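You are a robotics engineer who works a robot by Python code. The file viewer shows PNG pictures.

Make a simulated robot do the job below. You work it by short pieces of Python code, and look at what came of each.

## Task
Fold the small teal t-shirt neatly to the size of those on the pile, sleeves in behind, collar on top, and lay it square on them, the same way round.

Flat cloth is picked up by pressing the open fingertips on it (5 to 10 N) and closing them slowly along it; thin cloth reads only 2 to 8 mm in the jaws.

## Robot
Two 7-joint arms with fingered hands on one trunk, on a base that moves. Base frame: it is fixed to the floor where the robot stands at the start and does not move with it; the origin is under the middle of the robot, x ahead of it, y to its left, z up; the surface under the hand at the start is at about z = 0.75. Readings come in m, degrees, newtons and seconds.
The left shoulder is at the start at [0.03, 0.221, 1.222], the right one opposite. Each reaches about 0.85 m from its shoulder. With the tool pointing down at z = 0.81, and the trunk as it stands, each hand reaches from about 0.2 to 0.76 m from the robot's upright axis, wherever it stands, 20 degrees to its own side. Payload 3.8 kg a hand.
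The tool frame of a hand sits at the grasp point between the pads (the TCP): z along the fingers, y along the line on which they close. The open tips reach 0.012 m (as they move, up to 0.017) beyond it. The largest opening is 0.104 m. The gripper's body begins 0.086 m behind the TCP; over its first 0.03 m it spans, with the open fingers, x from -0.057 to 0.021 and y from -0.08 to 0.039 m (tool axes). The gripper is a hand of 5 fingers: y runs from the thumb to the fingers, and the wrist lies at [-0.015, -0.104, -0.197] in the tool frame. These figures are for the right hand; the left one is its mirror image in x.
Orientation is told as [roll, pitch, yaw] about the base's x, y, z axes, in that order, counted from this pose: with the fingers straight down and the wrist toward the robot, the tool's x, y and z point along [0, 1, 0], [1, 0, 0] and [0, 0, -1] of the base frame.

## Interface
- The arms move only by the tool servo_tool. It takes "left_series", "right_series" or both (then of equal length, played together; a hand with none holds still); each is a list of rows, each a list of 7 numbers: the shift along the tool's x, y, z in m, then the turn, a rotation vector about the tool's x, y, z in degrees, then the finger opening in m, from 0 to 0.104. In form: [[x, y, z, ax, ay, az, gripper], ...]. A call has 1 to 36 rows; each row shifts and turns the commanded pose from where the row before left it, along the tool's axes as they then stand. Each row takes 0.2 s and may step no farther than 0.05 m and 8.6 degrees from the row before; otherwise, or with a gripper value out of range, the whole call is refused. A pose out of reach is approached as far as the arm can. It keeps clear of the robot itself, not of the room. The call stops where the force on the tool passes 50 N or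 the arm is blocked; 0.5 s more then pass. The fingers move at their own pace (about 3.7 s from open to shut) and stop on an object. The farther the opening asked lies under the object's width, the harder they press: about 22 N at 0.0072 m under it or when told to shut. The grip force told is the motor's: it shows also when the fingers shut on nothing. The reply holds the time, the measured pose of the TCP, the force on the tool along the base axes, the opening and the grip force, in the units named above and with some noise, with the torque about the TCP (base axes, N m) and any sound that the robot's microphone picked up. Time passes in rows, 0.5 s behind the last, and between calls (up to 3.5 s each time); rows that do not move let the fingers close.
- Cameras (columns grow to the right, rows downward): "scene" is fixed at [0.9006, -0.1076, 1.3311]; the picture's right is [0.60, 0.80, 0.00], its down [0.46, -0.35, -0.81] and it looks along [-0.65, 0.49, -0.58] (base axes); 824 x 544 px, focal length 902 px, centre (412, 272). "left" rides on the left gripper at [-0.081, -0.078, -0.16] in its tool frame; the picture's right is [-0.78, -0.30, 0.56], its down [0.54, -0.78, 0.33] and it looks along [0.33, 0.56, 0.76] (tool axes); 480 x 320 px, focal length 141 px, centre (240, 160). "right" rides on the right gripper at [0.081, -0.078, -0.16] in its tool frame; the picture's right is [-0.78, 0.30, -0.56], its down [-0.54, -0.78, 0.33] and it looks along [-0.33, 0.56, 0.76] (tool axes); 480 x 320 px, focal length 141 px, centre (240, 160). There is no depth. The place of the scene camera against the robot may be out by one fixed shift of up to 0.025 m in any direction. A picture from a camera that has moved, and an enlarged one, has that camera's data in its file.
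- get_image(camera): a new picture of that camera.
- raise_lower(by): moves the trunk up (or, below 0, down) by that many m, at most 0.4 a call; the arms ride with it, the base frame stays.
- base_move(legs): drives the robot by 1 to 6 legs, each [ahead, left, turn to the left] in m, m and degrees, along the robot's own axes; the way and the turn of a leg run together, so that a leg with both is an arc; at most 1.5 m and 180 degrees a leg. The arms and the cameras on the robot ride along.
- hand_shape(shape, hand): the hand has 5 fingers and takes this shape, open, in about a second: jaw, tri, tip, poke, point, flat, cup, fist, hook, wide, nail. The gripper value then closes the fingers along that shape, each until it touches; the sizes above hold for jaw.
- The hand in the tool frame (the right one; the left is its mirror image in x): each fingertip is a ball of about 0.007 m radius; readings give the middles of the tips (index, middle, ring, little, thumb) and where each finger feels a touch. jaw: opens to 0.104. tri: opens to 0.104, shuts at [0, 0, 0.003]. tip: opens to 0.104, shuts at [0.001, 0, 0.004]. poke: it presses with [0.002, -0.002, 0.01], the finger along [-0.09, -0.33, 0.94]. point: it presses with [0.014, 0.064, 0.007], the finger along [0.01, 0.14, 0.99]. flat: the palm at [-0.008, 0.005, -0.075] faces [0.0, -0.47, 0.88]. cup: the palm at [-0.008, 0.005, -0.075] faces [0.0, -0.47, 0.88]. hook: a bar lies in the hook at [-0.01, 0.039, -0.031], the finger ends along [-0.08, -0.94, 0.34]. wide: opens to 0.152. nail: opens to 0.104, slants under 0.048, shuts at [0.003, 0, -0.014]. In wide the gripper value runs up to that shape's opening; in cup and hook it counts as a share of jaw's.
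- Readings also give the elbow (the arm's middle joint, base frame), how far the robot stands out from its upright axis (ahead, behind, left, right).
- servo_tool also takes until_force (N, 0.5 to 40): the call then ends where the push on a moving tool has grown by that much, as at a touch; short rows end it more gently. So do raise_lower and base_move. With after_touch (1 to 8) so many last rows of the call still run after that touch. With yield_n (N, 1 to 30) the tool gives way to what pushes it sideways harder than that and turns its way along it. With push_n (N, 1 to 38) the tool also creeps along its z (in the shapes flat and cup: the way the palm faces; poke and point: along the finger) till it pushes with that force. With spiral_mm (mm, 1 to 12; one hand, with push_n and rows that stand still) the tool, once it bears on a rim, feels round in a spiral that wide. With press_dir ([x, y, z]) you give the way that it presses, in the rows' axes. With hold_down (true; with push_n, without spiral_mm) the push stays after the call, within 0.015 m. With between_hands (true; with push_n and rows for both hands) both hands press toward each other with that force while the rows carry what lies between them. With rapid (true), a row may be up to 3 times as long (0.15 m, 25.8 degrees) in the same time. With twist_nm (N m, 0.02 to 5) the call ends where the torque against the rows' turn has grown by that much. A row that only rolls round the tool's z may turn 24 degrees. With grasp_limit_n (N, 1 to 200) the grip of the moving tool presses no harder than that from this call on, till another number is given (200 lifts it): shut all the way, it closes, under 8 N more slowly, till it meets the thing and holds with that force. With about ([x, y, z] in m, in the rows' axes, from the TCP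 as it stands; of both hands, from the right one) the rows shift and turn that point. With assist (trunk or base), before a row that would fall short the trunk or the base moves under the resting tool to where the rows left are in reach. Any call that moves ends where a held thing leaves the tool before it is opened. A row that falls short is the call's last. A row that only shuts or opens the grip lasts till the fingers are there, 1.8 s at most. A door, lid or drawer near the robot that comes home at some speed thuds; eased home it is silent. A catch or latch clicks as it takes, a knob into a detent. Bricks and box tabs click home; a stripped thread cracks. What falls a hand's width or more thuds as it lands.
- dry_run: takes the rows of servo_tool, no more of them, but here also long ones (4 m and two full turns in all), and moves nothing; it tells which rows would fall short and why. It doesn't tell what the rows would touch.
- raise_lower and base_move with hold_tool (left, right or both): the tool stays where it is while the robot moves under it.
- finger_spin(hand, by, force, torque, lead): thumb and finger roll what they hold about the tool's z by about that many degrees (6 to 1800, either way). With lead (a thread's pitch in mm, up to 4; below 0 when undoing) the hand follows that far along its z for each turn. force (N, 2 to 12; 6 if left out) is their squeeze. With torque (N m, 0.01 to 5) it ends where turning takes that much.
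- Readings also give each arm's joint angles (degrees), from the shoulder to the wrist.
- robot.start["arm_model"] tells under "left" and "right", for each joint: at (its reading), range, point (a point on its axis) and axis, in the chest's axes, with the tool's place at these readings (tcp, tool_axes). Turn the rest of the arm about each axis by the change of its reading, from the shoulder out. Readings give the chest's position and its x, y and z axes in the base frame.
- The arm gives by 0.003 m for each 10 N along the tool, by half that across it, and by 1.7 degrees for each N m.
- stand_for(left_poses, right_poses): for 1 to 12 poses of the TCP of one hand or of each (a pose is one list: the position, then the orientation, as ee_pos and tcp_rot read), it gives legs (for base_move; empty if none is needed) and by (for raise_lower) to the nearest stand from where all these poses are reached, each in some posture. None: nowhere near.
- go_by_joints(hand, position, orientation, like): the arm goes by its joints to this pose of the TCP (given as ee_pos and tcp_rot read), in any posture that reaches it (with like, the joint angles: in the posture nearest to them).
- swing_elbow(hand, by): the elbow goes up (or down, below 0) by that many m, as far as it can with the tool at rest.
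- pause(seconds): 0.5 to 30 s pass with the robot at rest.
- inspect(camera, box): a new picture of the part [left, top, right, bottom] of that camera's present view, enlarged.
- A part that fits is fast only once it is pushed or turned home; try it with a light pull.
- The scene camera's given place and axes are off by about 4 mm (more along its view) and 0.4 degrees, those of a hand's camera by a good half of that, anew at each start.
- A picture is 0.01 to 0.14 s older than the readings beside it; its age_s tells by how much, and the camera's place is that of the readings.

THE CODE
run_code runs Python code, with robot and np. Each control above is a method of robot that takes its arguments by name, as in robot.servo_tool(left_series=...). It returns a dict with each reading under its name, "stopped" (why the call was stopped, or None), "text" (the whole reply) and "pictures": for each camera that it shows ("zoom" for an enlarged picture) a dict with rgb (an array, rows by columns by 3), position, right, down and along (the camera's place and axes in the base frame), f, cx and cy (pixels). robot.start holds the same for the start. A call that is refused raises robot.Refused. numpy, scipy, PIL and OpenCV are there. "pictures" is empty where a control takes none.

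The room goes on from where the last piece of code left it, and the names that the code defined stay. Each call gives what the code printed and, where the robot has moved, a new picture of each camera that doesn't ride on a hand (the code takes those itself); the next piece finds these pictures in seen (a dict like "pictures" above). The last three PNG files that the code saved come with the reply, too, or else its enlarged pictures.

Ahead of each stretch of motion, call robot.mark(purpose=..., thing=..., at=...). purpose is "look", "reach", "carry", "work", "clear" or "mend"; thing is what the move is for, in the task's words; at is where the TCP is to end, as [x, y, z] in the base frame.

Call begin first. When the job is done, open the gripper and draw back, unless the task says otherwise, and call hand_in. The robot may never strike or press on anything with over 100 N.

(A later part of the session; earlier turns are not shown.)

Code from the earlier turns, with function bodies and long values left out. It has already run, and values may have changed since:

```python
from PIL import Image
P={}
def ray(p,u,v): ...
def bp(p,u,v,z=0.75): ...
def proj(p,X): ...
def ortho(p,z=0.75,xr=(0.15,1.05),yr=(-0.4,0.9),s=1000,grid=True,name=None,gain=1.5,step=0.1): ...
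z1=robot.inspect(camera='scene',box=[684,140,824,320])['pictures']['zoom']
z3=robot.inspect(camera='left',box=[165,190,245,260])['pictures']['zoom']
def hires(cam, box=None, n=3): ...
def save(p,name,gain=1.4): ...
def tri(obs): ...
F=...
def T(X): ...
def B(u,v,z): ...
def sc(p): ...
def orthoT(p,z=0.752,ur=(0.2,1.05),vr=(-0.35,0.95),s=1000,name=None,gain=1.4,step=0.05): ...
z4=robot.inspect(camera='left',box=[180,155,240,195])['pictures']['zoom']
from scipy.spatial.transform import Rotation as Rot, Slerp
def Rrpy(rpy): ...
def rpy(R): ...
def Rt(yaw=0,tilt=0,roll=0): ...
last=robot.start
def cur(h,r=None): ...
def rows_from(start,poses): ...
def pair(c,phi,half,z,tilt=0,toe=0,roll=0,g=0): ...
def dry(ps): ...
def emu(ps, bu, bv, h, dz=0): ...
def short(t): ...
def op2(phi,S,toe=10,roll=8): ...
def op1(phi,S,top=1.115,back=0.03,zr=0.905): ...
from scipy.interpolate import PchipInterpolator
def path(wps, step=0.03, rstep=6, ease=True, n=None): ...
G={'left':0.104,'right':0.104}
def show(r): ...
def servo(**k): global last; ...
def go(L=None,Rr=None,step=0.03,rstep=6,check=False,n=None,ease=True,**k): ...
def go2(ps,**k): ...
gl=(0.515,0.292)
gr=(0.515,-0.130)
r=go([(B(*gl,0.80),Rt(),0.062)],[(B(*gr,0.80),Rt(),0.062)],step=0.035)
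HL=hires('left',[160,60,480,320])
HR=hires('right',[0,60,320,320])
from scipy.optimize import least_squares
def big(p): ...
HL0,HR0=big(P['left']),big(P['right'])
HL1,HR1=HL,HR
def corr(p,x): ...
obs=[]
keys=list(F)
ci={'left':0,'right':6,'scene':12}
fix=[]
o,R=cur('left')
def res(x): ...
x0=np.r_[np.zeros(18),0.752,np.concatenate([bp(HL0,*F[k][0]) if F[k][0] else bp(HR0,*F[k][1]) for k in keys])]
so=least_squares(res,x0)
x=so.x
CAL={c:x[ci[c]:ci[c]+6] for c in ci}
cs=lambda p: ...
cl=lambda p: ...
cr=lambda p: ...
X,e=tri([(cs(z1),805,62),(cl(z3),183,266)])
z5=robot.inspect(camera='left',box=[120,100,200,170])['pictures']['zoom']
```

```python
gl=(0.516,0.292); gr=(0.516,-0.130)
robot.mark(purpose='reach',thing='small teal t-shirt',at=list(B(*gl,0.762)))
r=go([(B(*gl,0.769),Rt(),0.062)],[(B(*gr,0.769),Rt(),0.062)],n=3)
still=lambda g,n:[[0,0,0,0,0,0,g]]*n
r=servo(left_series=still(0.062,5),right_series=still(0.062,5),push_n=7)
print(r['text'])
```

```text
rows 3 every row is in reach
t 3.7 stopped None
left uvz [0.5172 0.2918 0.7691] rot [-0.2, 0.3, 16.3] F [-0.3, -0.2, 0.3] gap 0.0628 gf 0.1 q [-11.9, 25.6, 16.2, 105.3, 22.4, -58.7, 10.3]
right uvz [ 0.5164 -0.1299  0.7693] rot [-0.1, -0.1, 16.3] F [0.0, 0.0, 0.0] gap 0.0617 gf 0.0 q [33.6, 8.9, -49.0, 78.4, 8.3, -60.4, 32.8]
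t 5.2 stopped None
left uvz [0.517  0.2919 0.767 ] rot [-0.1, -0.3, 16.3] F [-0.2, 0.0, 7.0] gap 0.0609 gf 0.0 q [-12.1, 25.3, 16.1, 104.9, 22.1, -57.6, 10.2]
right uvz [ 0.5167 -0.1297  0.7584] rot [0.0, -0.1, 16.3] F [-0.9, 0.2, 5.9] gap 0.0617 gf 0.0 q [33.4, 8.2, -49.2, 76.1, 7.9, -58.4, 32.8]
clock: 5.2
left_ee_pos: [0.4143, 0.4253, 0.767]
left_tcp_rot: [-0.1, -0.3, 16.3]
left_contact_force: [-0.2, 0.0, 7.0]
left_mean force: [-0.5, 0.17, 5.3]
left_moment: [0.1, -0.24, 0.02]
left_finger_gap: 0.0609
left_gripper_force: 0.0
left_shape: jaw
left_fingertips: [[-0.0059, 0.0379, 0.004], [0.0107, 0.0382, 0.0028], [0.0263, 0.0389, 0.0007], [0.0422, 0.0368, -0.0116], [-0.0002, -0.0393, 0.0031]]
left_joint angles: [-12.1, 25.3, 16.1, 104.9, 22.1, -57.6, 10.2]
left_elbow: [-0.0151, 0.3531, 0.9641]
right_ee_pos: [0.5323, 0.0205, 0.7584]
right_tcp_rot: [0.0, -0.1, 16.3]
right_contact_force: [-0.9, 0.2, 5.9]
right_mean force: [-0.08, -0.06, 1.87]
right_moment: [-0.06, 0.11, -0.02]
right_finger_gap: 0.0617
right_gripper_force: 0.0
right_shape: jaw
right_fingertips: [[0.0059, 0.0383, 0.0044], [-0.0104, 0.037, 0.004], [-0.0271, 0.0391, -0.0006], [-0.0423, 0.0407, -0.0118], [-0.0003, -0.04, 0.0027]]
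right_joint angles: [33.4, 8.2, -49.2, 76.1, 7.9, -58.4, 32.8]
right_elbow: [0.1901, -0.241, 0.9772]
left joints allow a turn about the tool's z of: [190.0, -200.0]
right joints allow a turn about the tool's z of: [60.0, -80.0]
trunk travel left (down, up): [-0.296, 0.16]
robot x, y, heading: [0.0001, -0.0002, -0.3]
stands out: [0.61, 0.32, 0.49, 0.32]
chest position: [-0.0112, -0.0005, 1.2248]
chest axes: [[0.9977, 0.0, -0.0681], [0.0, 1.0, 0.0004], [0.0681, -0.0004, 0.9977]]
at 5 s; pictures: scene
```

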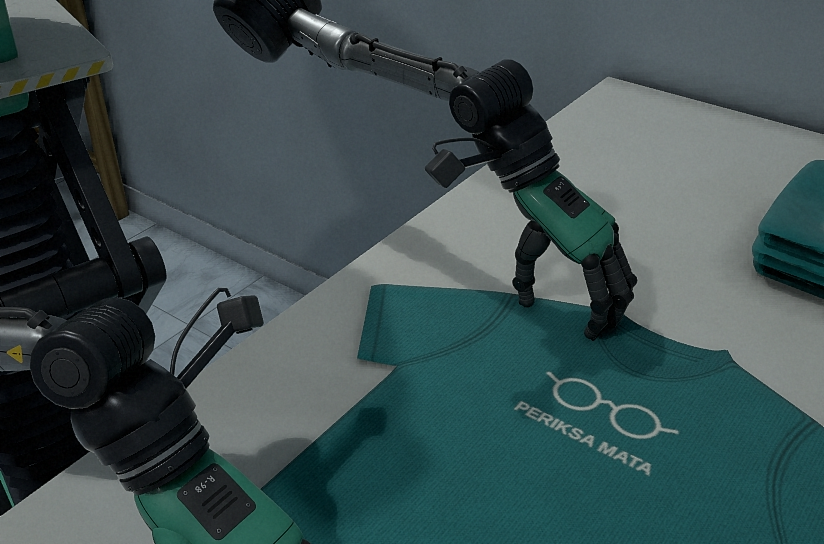

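```python
z=robot.inspect(camera='scene',box=[490,250,660,362])['pictures']['zoom']; save(z,'a.png',1.8)
z=robot.inspect(camera='left',box=[200,130,320,230])['pictures']['zoom']; Image.fromarray(np.clip(z['rgb']*1.8,0,255).astype(np.uint8)).resize((960,640),Image.LANCZOS).save('b.png')
z=robot.inspect(camera='right',box=[160,130,280,230])['pictures']['zoom']; Image.fromarray(np.clip(z['rgb']*1.8,0,255).astype(np.uint8)).resize((960,640),Image.LANCZOS).save('c.png')
print([k for k in last])
```

```text
['stopped', 'text', 'clock', 'left_ee_pos', 'left_tcp_rot', 'left_contact_force', 'left_mean force', 'left_moment', 'left_finger_gap', 'left_gripper_force', 'left_shape', 'left_fingertips', 'left_joint angles', 'left_elbow', 'right_ee_pos', 'right_tcp_rot', 'right_contact_force', 'right_mean force', 'right_moment', 'right_finger_gap', 'right_gripper_force', 'right_shape', 'right_fingertips', 'right_joint angles', 'right_elbow', "left joints allow a turn about the tool's z of", "right joints allow a turn about the tool's z of", 'trunk travel left (down, up)', 'robot x, y, heading', 'stands out', 'chest position', 'chest axes', 'pictures']
at 5 s; pictures: a.png, b.png, c.png
```

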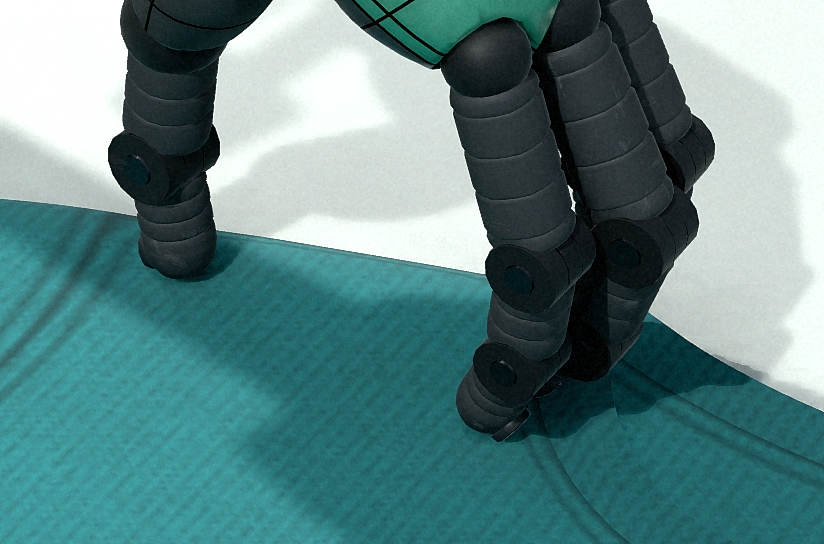

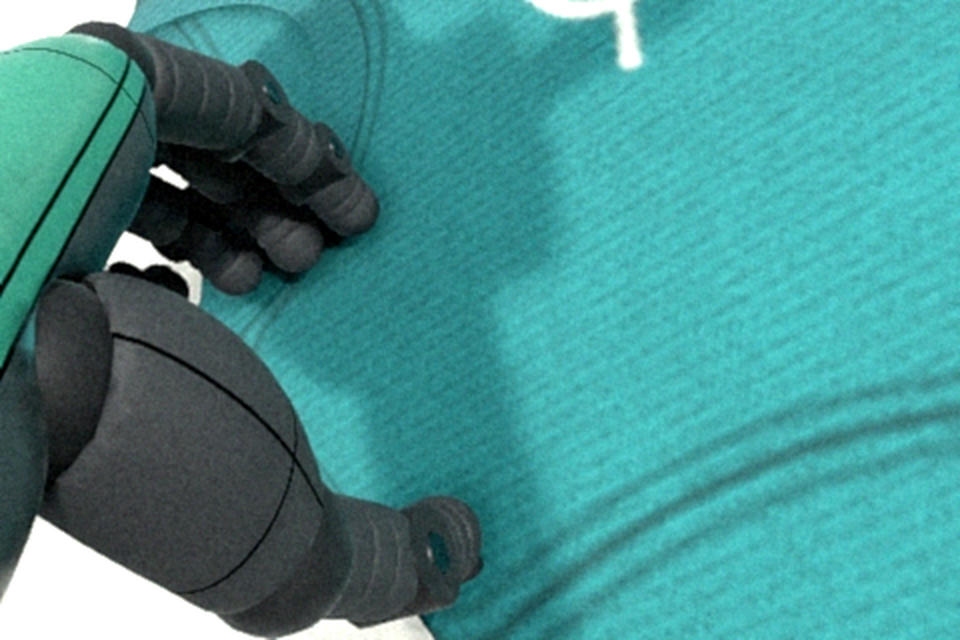

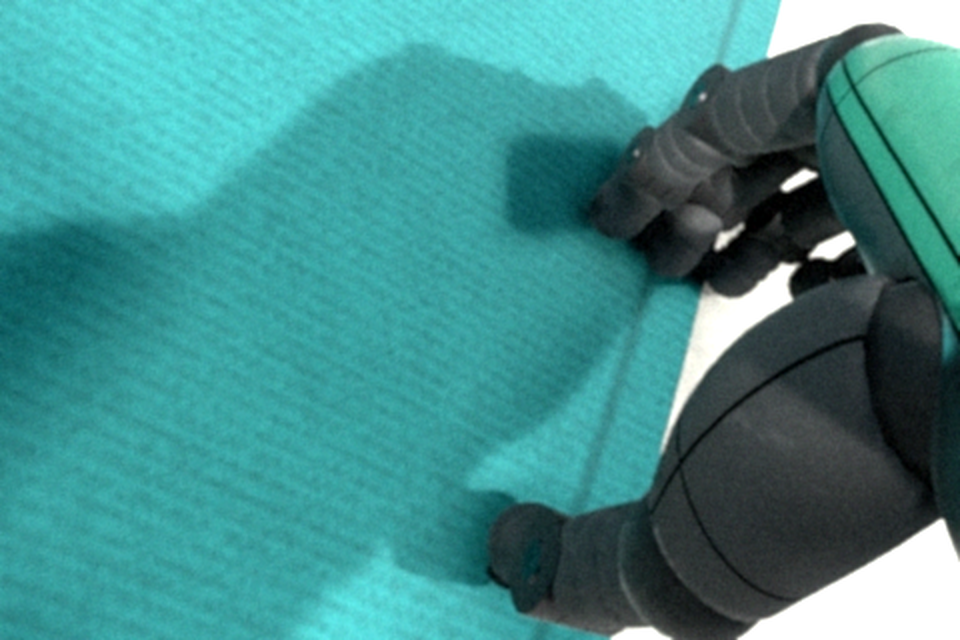

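```python
robot.mark(purpose='work',thing='small teal t-shirt',at=list(B(*gl,0.765)))
gs=[0.062,0.062]+list(np.arange(0.058,0.012,-0.004))+[0,0,0,0]
Ls=[[0,0,0,0,0,0,float(g)] for g in gs]; Rs=[list(a) for a in Ls]
Ls[0][3]=-1.5
r=servo(left_series=Ls,right_series=Rs,push_n=7)
print(r['text'])
def zoom(cam,box,name,gain=1.5):
    z=robot.inspect(camera=cam,box=box)['pictures']['zoom']; im=Image.fromarray(np.clip(z['rgb']*gain,0,255).astype(np.uint8))
    if cam!='scene': im=im.resize((960,640),Image.LANCZOS)
    im.save(name); return z
zoom('scene',[470,240,680,378],'a.png');zoom('left',[180,120,340,240],'b.png',1.3);zoom('right',[140,120,300,240],'c.png',1.3)
```

```text
t 14.3 stopped None
left uvz [0.5176 0.292  0.7661] rot [0.0, -1.9, 16.3] F [-0.8, 0.2, 7.9] gap 0.009 gf 21.7 q [-13.0, 24.6, 16.3, 105.2, 21.4, -55.5, 10.2]
right uvz [ 0.5167 -0.1297  0.7598] rot [0.0, -0.4, 16.3] F [0.2, 0.0, 6.2] gap 0.0 gf 22.0 q [33.2, 8.3, -49.0, 76.4, 7.6, -58.4, 32.9]
clock: 14.3
left_ee_pos: [0.4148, 0.4255, 0.7661]
left_tcp_rot: [0.0, -1.9, 16.3]
left_contact_force: [-0.8, 0.2, 7.9]
left_mean force: [0.55, -0.26, 6.89]
left_moment: [0.05, -0.12, 0.03]
left_finger_gap: 0.009
left_gripper_force: 21.7
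left_shape: jaw
left_fingertips: [[-0.0061, 0.0124, 0.0034], [0.0111, 0.0111, 0.0031], [0.0276, 0.0074, 0.0002], [0.0413, 0.0106, -0.0118], [-0.0023, -0.0049, 0.0009]]
left_joint angles: [-13.0, 24.6, 16.3, 105.2, 21.4, -55.5, 10.2]
left_elbow: [-0.019, 0.3501, 0.9631]
right_ee_pos: [0.5323, 0.0205, 0.7598]
right_tcp_rot: [0.0, -0.4, 16.3]
right_contact_force: [0.2, 0.0, 6.2]
right_mean force: [0.46, 0.22, 6.97]
right_moment: [-0.01, -0.02, -0.02]
right_finger_gap: 0.0
right_gripper_force: 22.0
right_shape: jaw
right_fingertips: [[0.0049, 0.0064, 0.0054], [-0.011, 0.0054, 0.005], [-0.0282, 0.0, 0.0001], [-0.0419, 0.0019, -0.0119], [-0.0006, -0.0084, 0.0041]]
right_joint angles: [33.2, 8.3, -49.0, 76.4, 7.6, -58.4, 32.9]
right_elbow: [0.1901, -0.241, 0.9772]
left joints allow a turn about the tool's z of: [190.0, -200.0]
right joints allow a turn about the tool's z of: [60.0, -80.0]
trunk travel left (down, up): [-0.296, 0.16]
robot x, y, heading: [0.0001, -0.0002, -0.3]
stands out: [0.58, 0.32, 0.49, 0.32]
chest position: [-0.0114, -0.0006, 1.2247]
chest axes: [[0.9977, 0.0001, -0.0679], [-0.0001, 1.0, 0.0005], [0.0679, -0.0005, 0.9977]]
at 15 s; pictures: scene, a.png, b.png, c.png
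```

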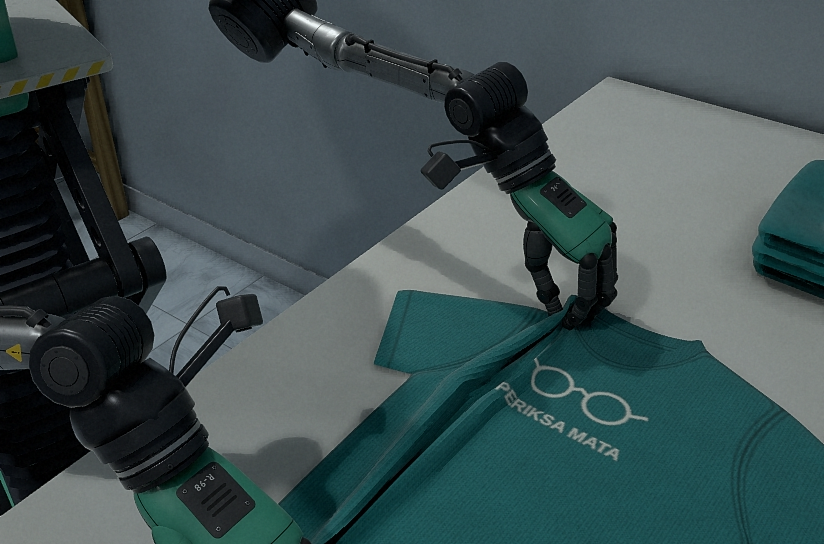

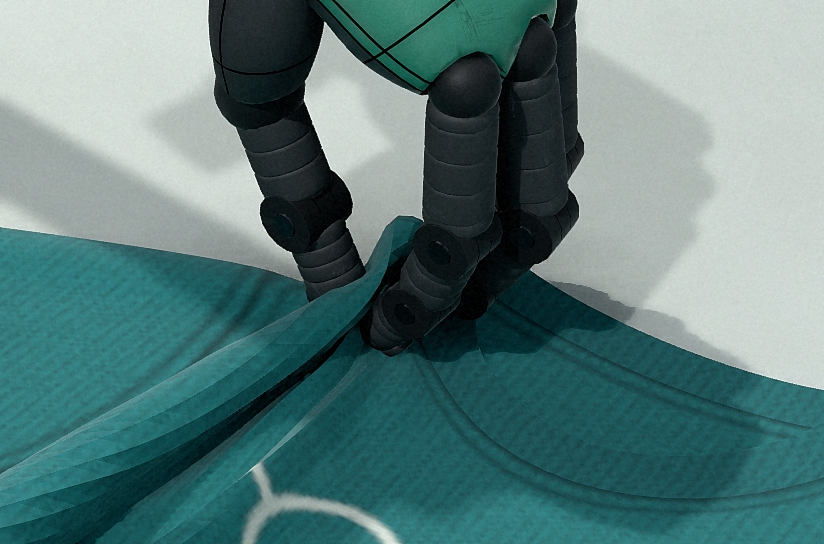

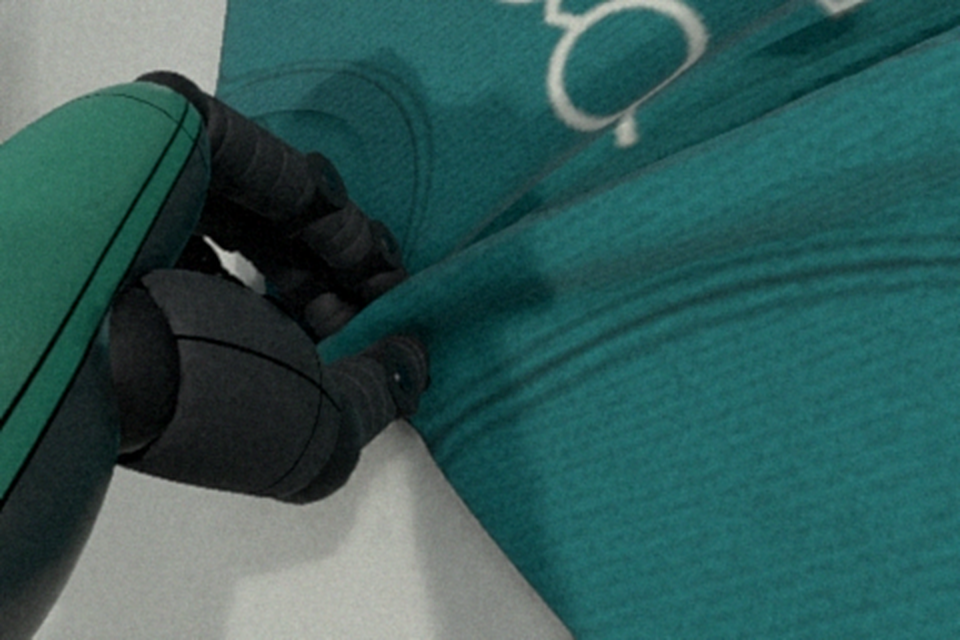

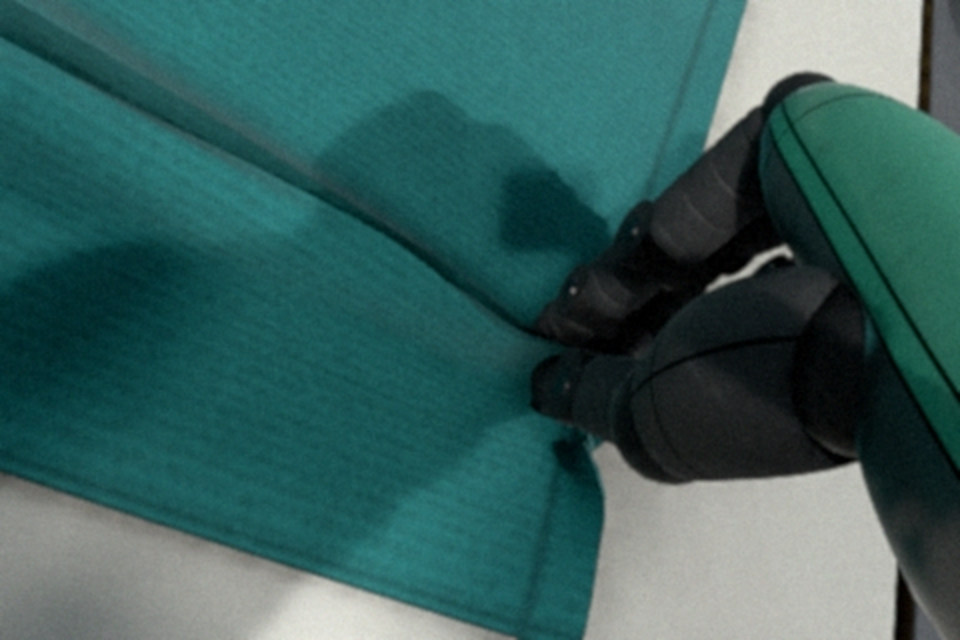

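```python
zoom('right',[205,155,285,209],'a.png',1.5)
zoom('left',[340,20,480,114],'b.png',1.3)
HR=hires('right',[0,0,320,320]); orthoT(cr(HR),z=0.752,ur=(0.35,0.85),vr=(-0.3,0.2),s=1800,name='c.png')
```

```text
at 15 s; pictures: a.png, b.png, c.png
```

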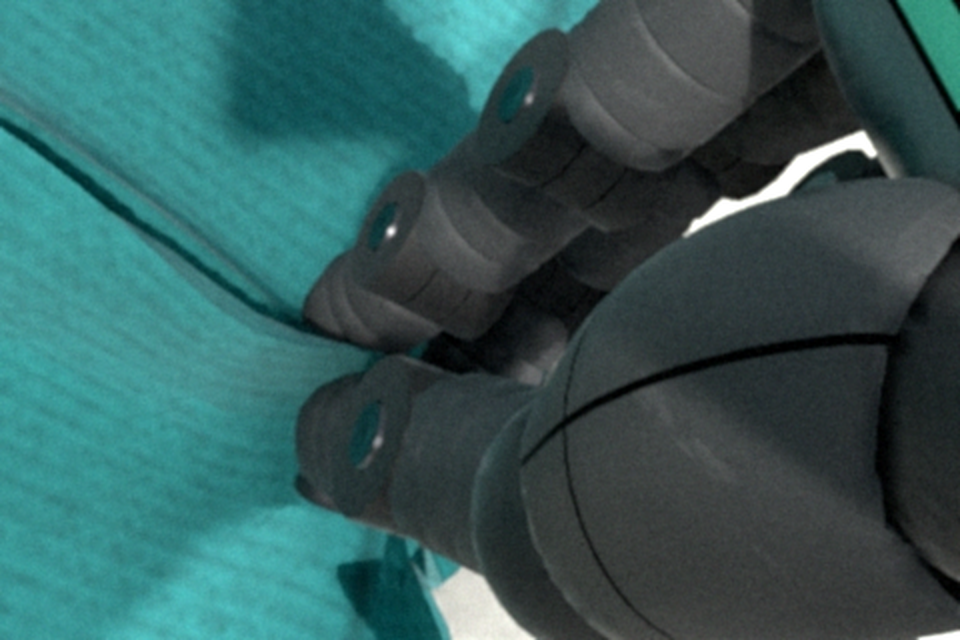

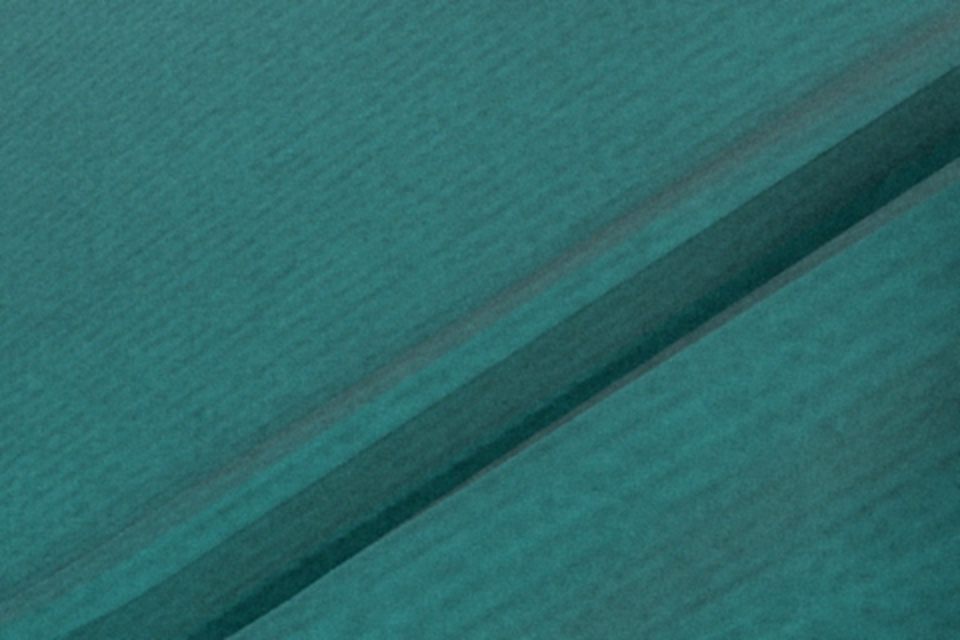

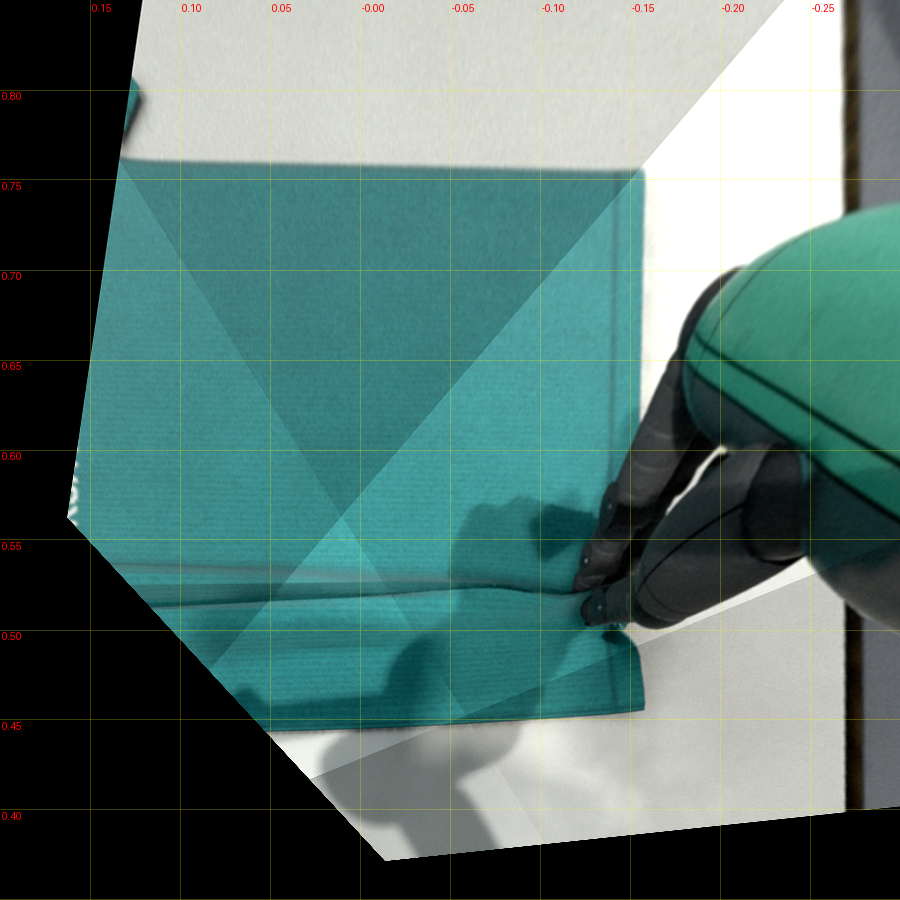

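```python
robot.mark(purpose='work',thing='small teal t-shirt',at=list(B(0.525,0.292,0.805)))
r=go([(B(0.525,0.292,0.805),Rt(0,3),0)],[(B(0.525,-0.130,0.799),Rt(0,3),0)],step=0.012)
zoom('right',[150,120,310,226],'a.png',1.3)
zoom('left',[180,120,340,226],'b.png',1.3)
```

```text
rows 6 every row is in reach
t 16.2 stopped None
left uvz [0.5248 0.2915 0.8013] rot [-0.2, -2.5, 16.3] F [0.1, -0.2, -0.3] gap 0.0069 gf 21.7 q [-12.2, 26.2, 17.9, 109.5, 22.8, -60.4, 11.1]
right uvz [ 0.525  -0.1308  0.7945] rot [0.0, -2.5, 16.3] F [0.0, 0.5, -0.1] gap 0.0 gf 22.1 q [34.0, 9.2, -47.9, 81.5, 7.6, -61.6, 32.7]
at 17 s; pictures: scene, a.png, b.png
```

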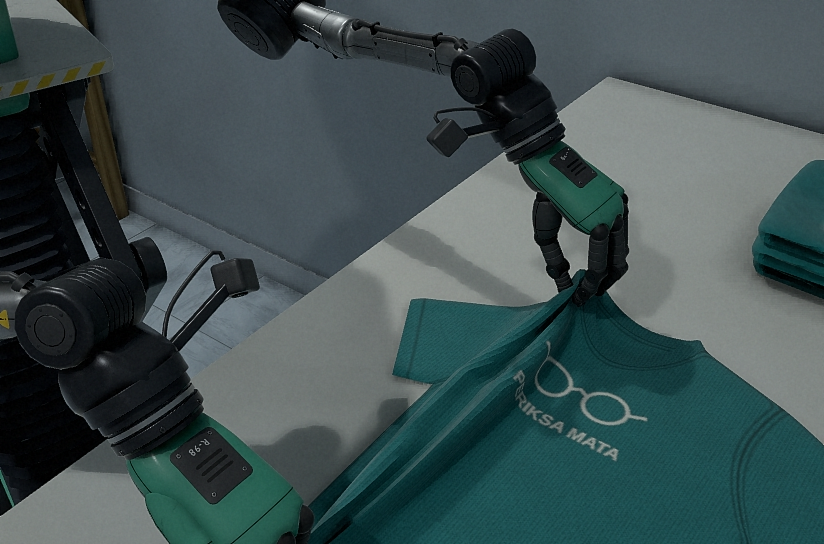

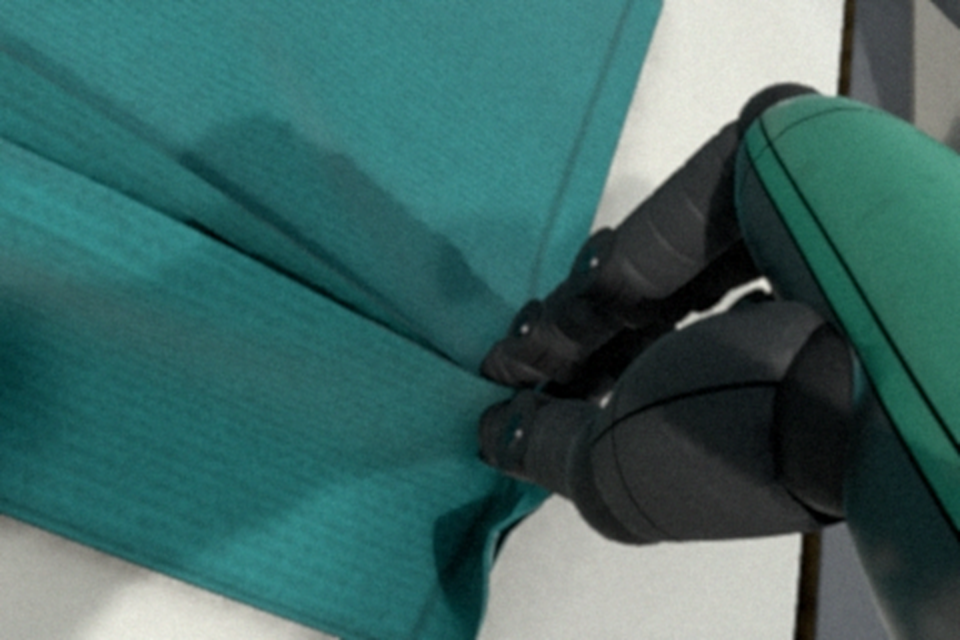

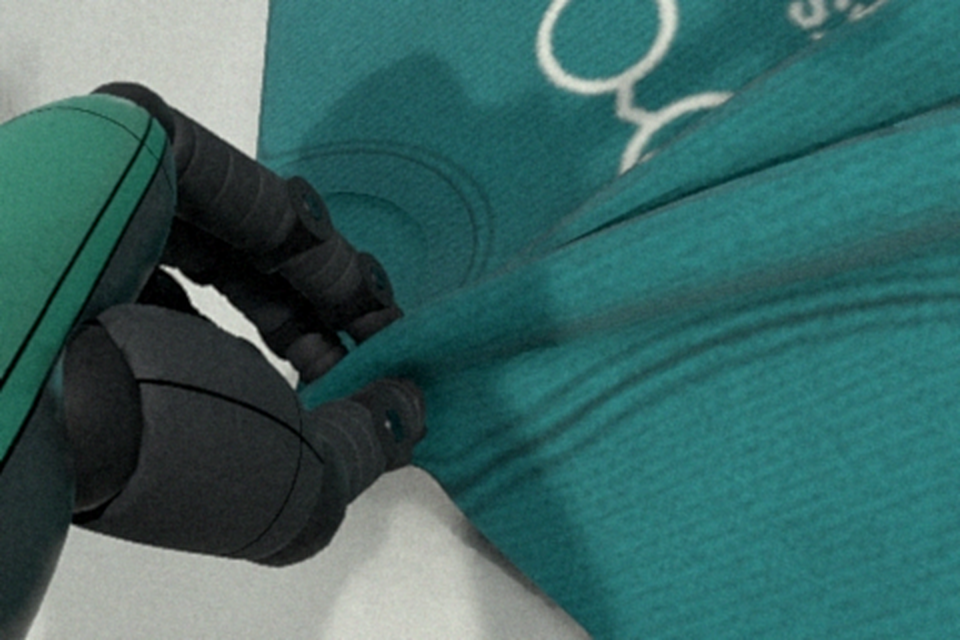

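```python
pl=robot.get_image(camera='left')['pictures']['left']; pr=robot.get_image(camera='right')['pictures']['right']
print(proj(pl,cur('right')[0]),proj(pr,cur('left')[0]))
zoom('scene',[280,260,700,540],'a.png',1.9)
zoom('right',[195,160,275,214],'b.png',1.3)
HR=hires('right'); save(HR,'c.png')
```

```text
(array([1074.56464478, -306.00711443]), np.float64(0.056668520000000014)) (array([-778.47958432, -440.67532973]), np.float64(0.045192619999999954))
at 17 s; pictures: a.png, b.png, c.png
```

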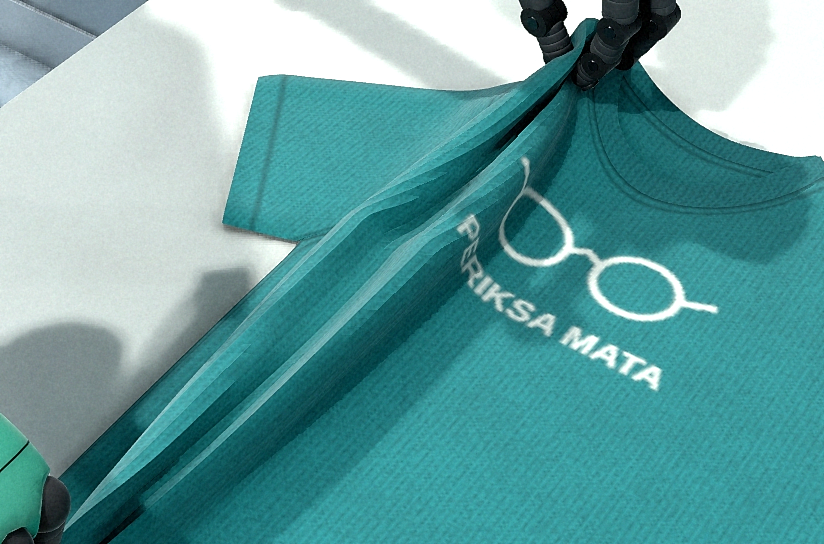

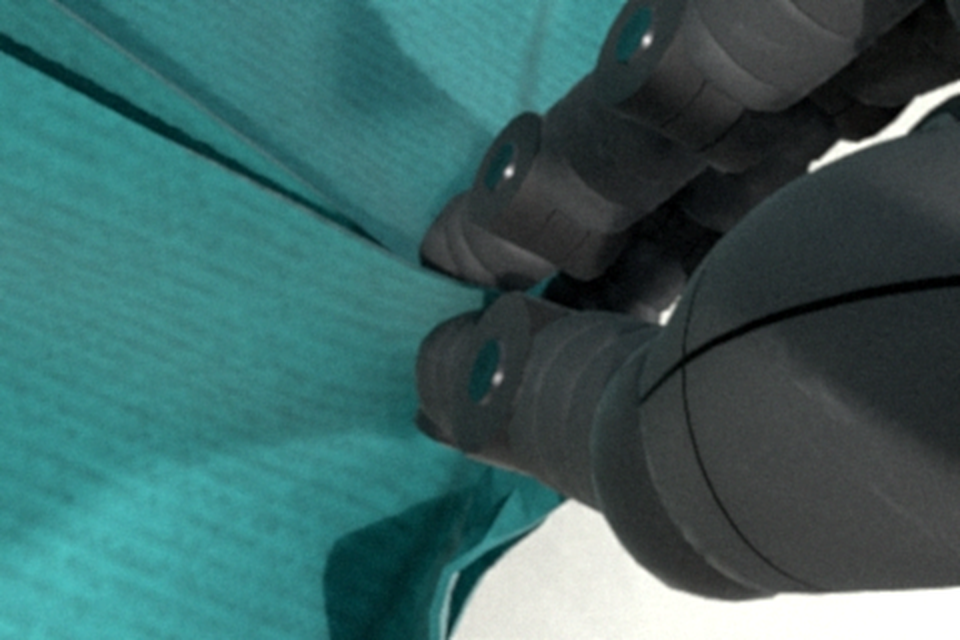

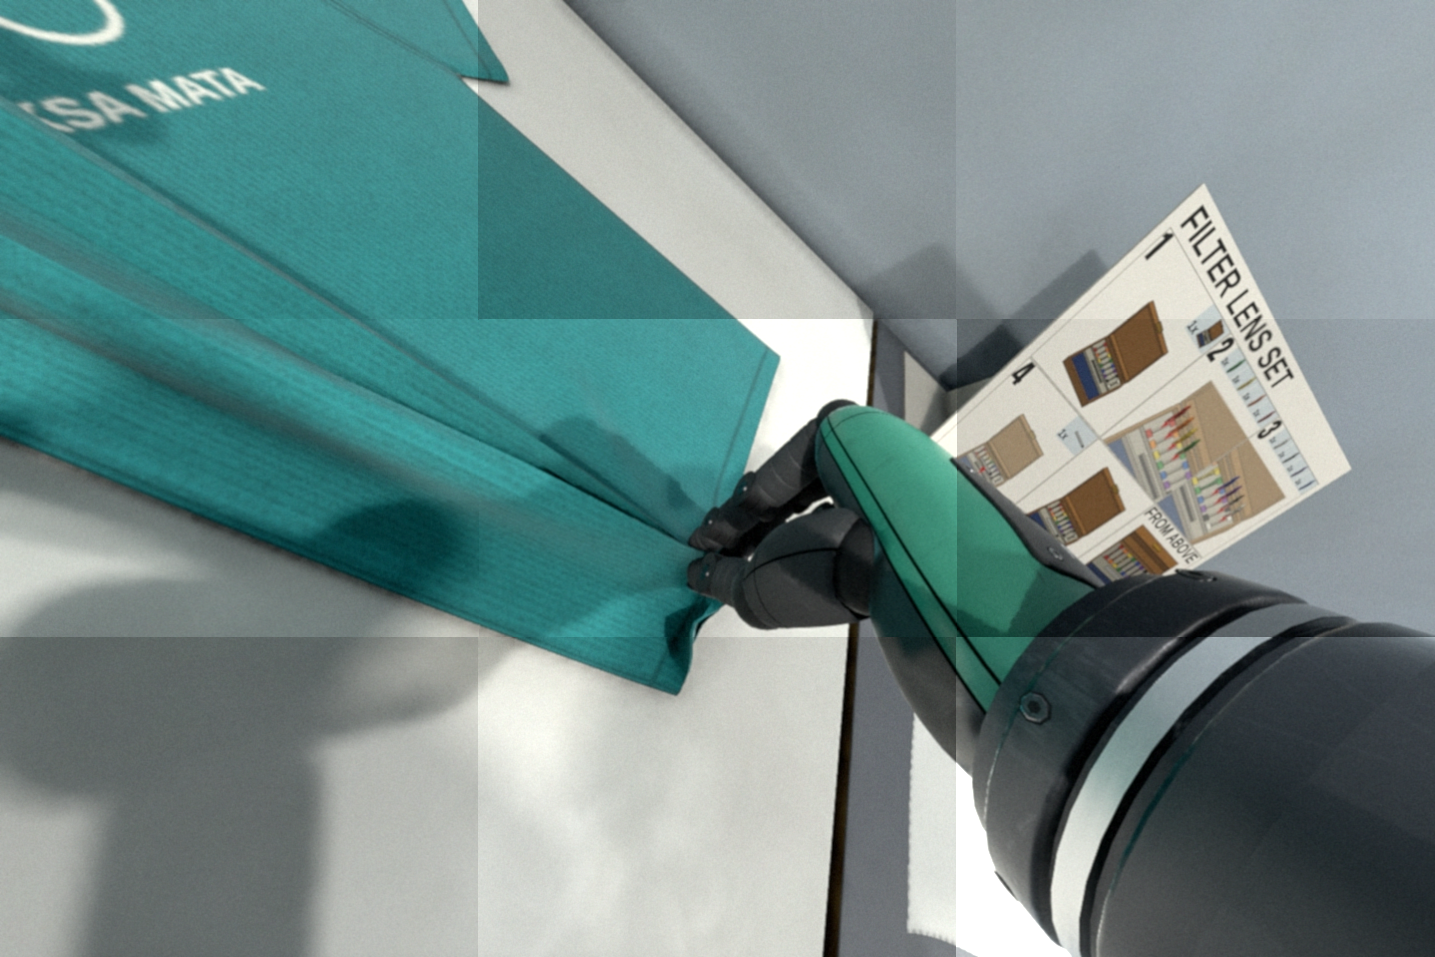

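```python
print(T(bp(cr(HR),779,356,0.752)),T(bp(cr(HR),678,694,0.752)),T(bp(cr(HR),463,76,0.752)))
orthoT(cr(HR),z=0.752,ur=(0.35,0.85),vr=(-0.3,0.2),s=1800,name='c.png')
zoom('scene',[260,460,400,544],'a.png',2.2)
zoom('right',[205,185,265,235],'b.png',1.3)
print(last['right_fingertips'],last['left_fingertips'])
```

```text
[ 0.7554485  -0.15606279  0.752     ] [ 0.47516931 -0.15607689  0.752     ] [0.76654296 0.13466895 0.752     ]
[[0.0049, 0.0055, 0.0052], [-0.0115, 0.0037, 0.0053], [-0.0282, 0.0, 0.0001], [-0.0419, 0.0019, -0.0119], [-0.0006, -0.0084, 0.0041]] [[-0.0062, 0.0118, 0.0044], [0.0111, 0.0111, 0.0031], [0.0277, 0.0064, -0.0001], [0.0424, 0.0081, -0.0122], [-0.0023, -0.0049, 0.0009]]
at 17 s; pictures: c.png, a.png, b.png
```

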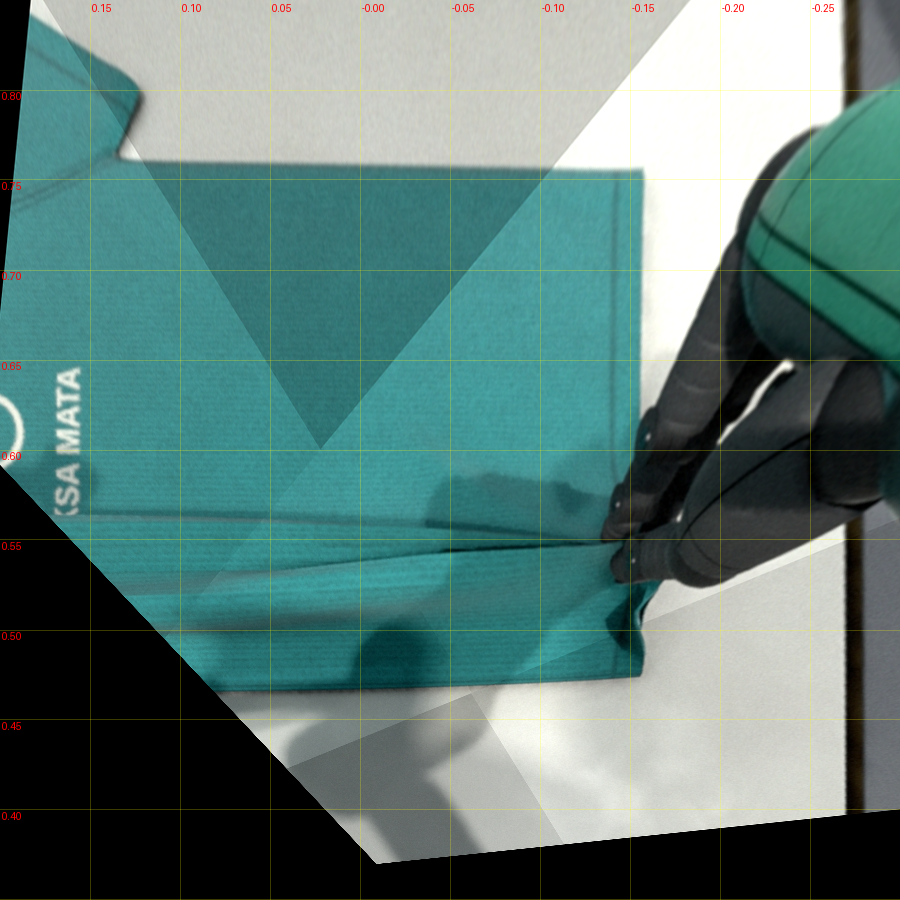

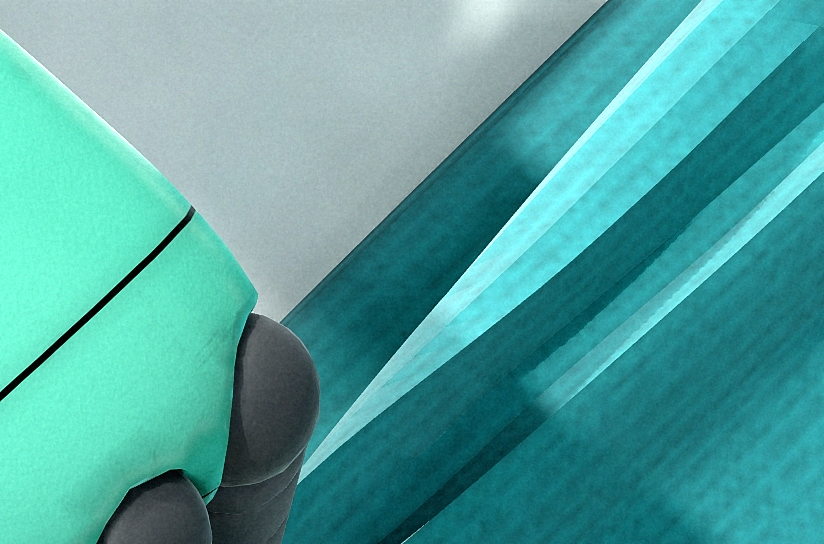

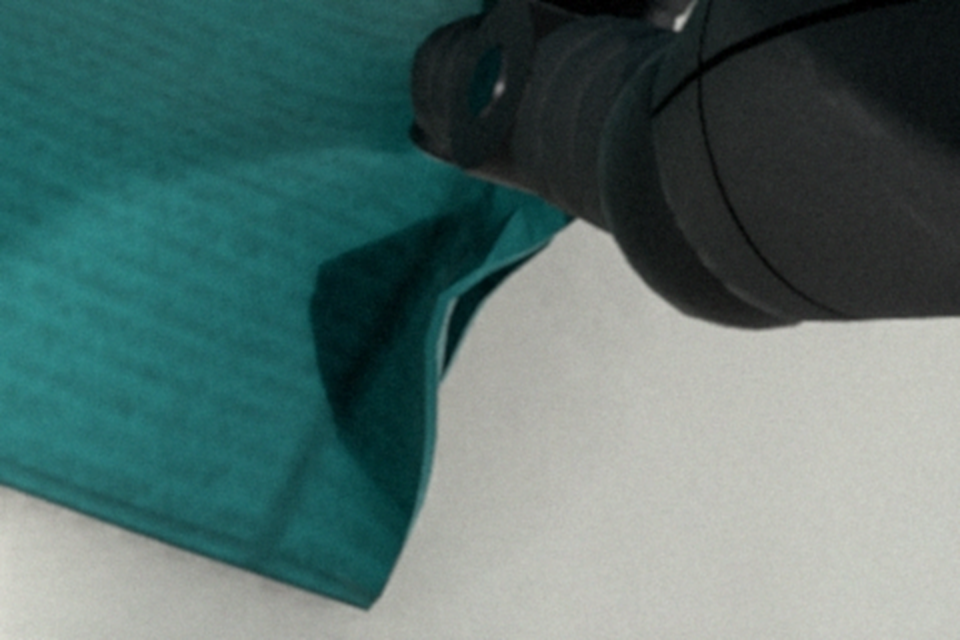

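```python
def pr2(c,phi,z,tilt,half=0.2115,g=0,dl=0,dr=0):
    a=np.radians(phi); e=np.array([-np.sin(a),np.cos(a)]); n=np.array([np.cos(a),np.sin(a)]); c=np.array(c)
    return (B(*(c+half*e+dl*n),z+0.0035),Rt(phi,tilt),g),(B(*(c-half*e+dr*n),z-0.0035),Rt(phi,tilt),g)
robot.mark(purpose='work',thing='small teal t-shirt',at=list(pr2((0.54,0.085),-4,0.92,14)[0][0]))
r=go2([pr2((0.54,0.085),-4,0.92,14)],step=0.015)
zoom('scene',[240,140,760,484],'a.png',1.9)
HR=hires('right',[0,0,320,320]); save(HR,'b.png',1.3)
HL=hires('left',[160,0,480,320]); save(HL,'c.png',1.3)
```

```text
rows 12 every row is in reach
t 19.4 stopped None
left uvz [0.5543 0.2962 0.9228] rot [0.2, -14.0, 12.4] F [-0.3, -0.8, -0.6] gap 0.0069 gf 22.6 q [-11.3, 31.1, 25.7, 120.2, 30.2, -63.0, 8.7]
right uvz [ 0.5256 -0.1245  0.9161] rot [-0.2, -14.0, 12.5] F [-0.2, 0.4, -0.5] gap 0.0 gf 22.0 q [36.6, 13.4, -49.1, 100.7, 1.3, -71.9, 41.5]
at 20 s; pictures: scene, a.png, b.png, c.png
```

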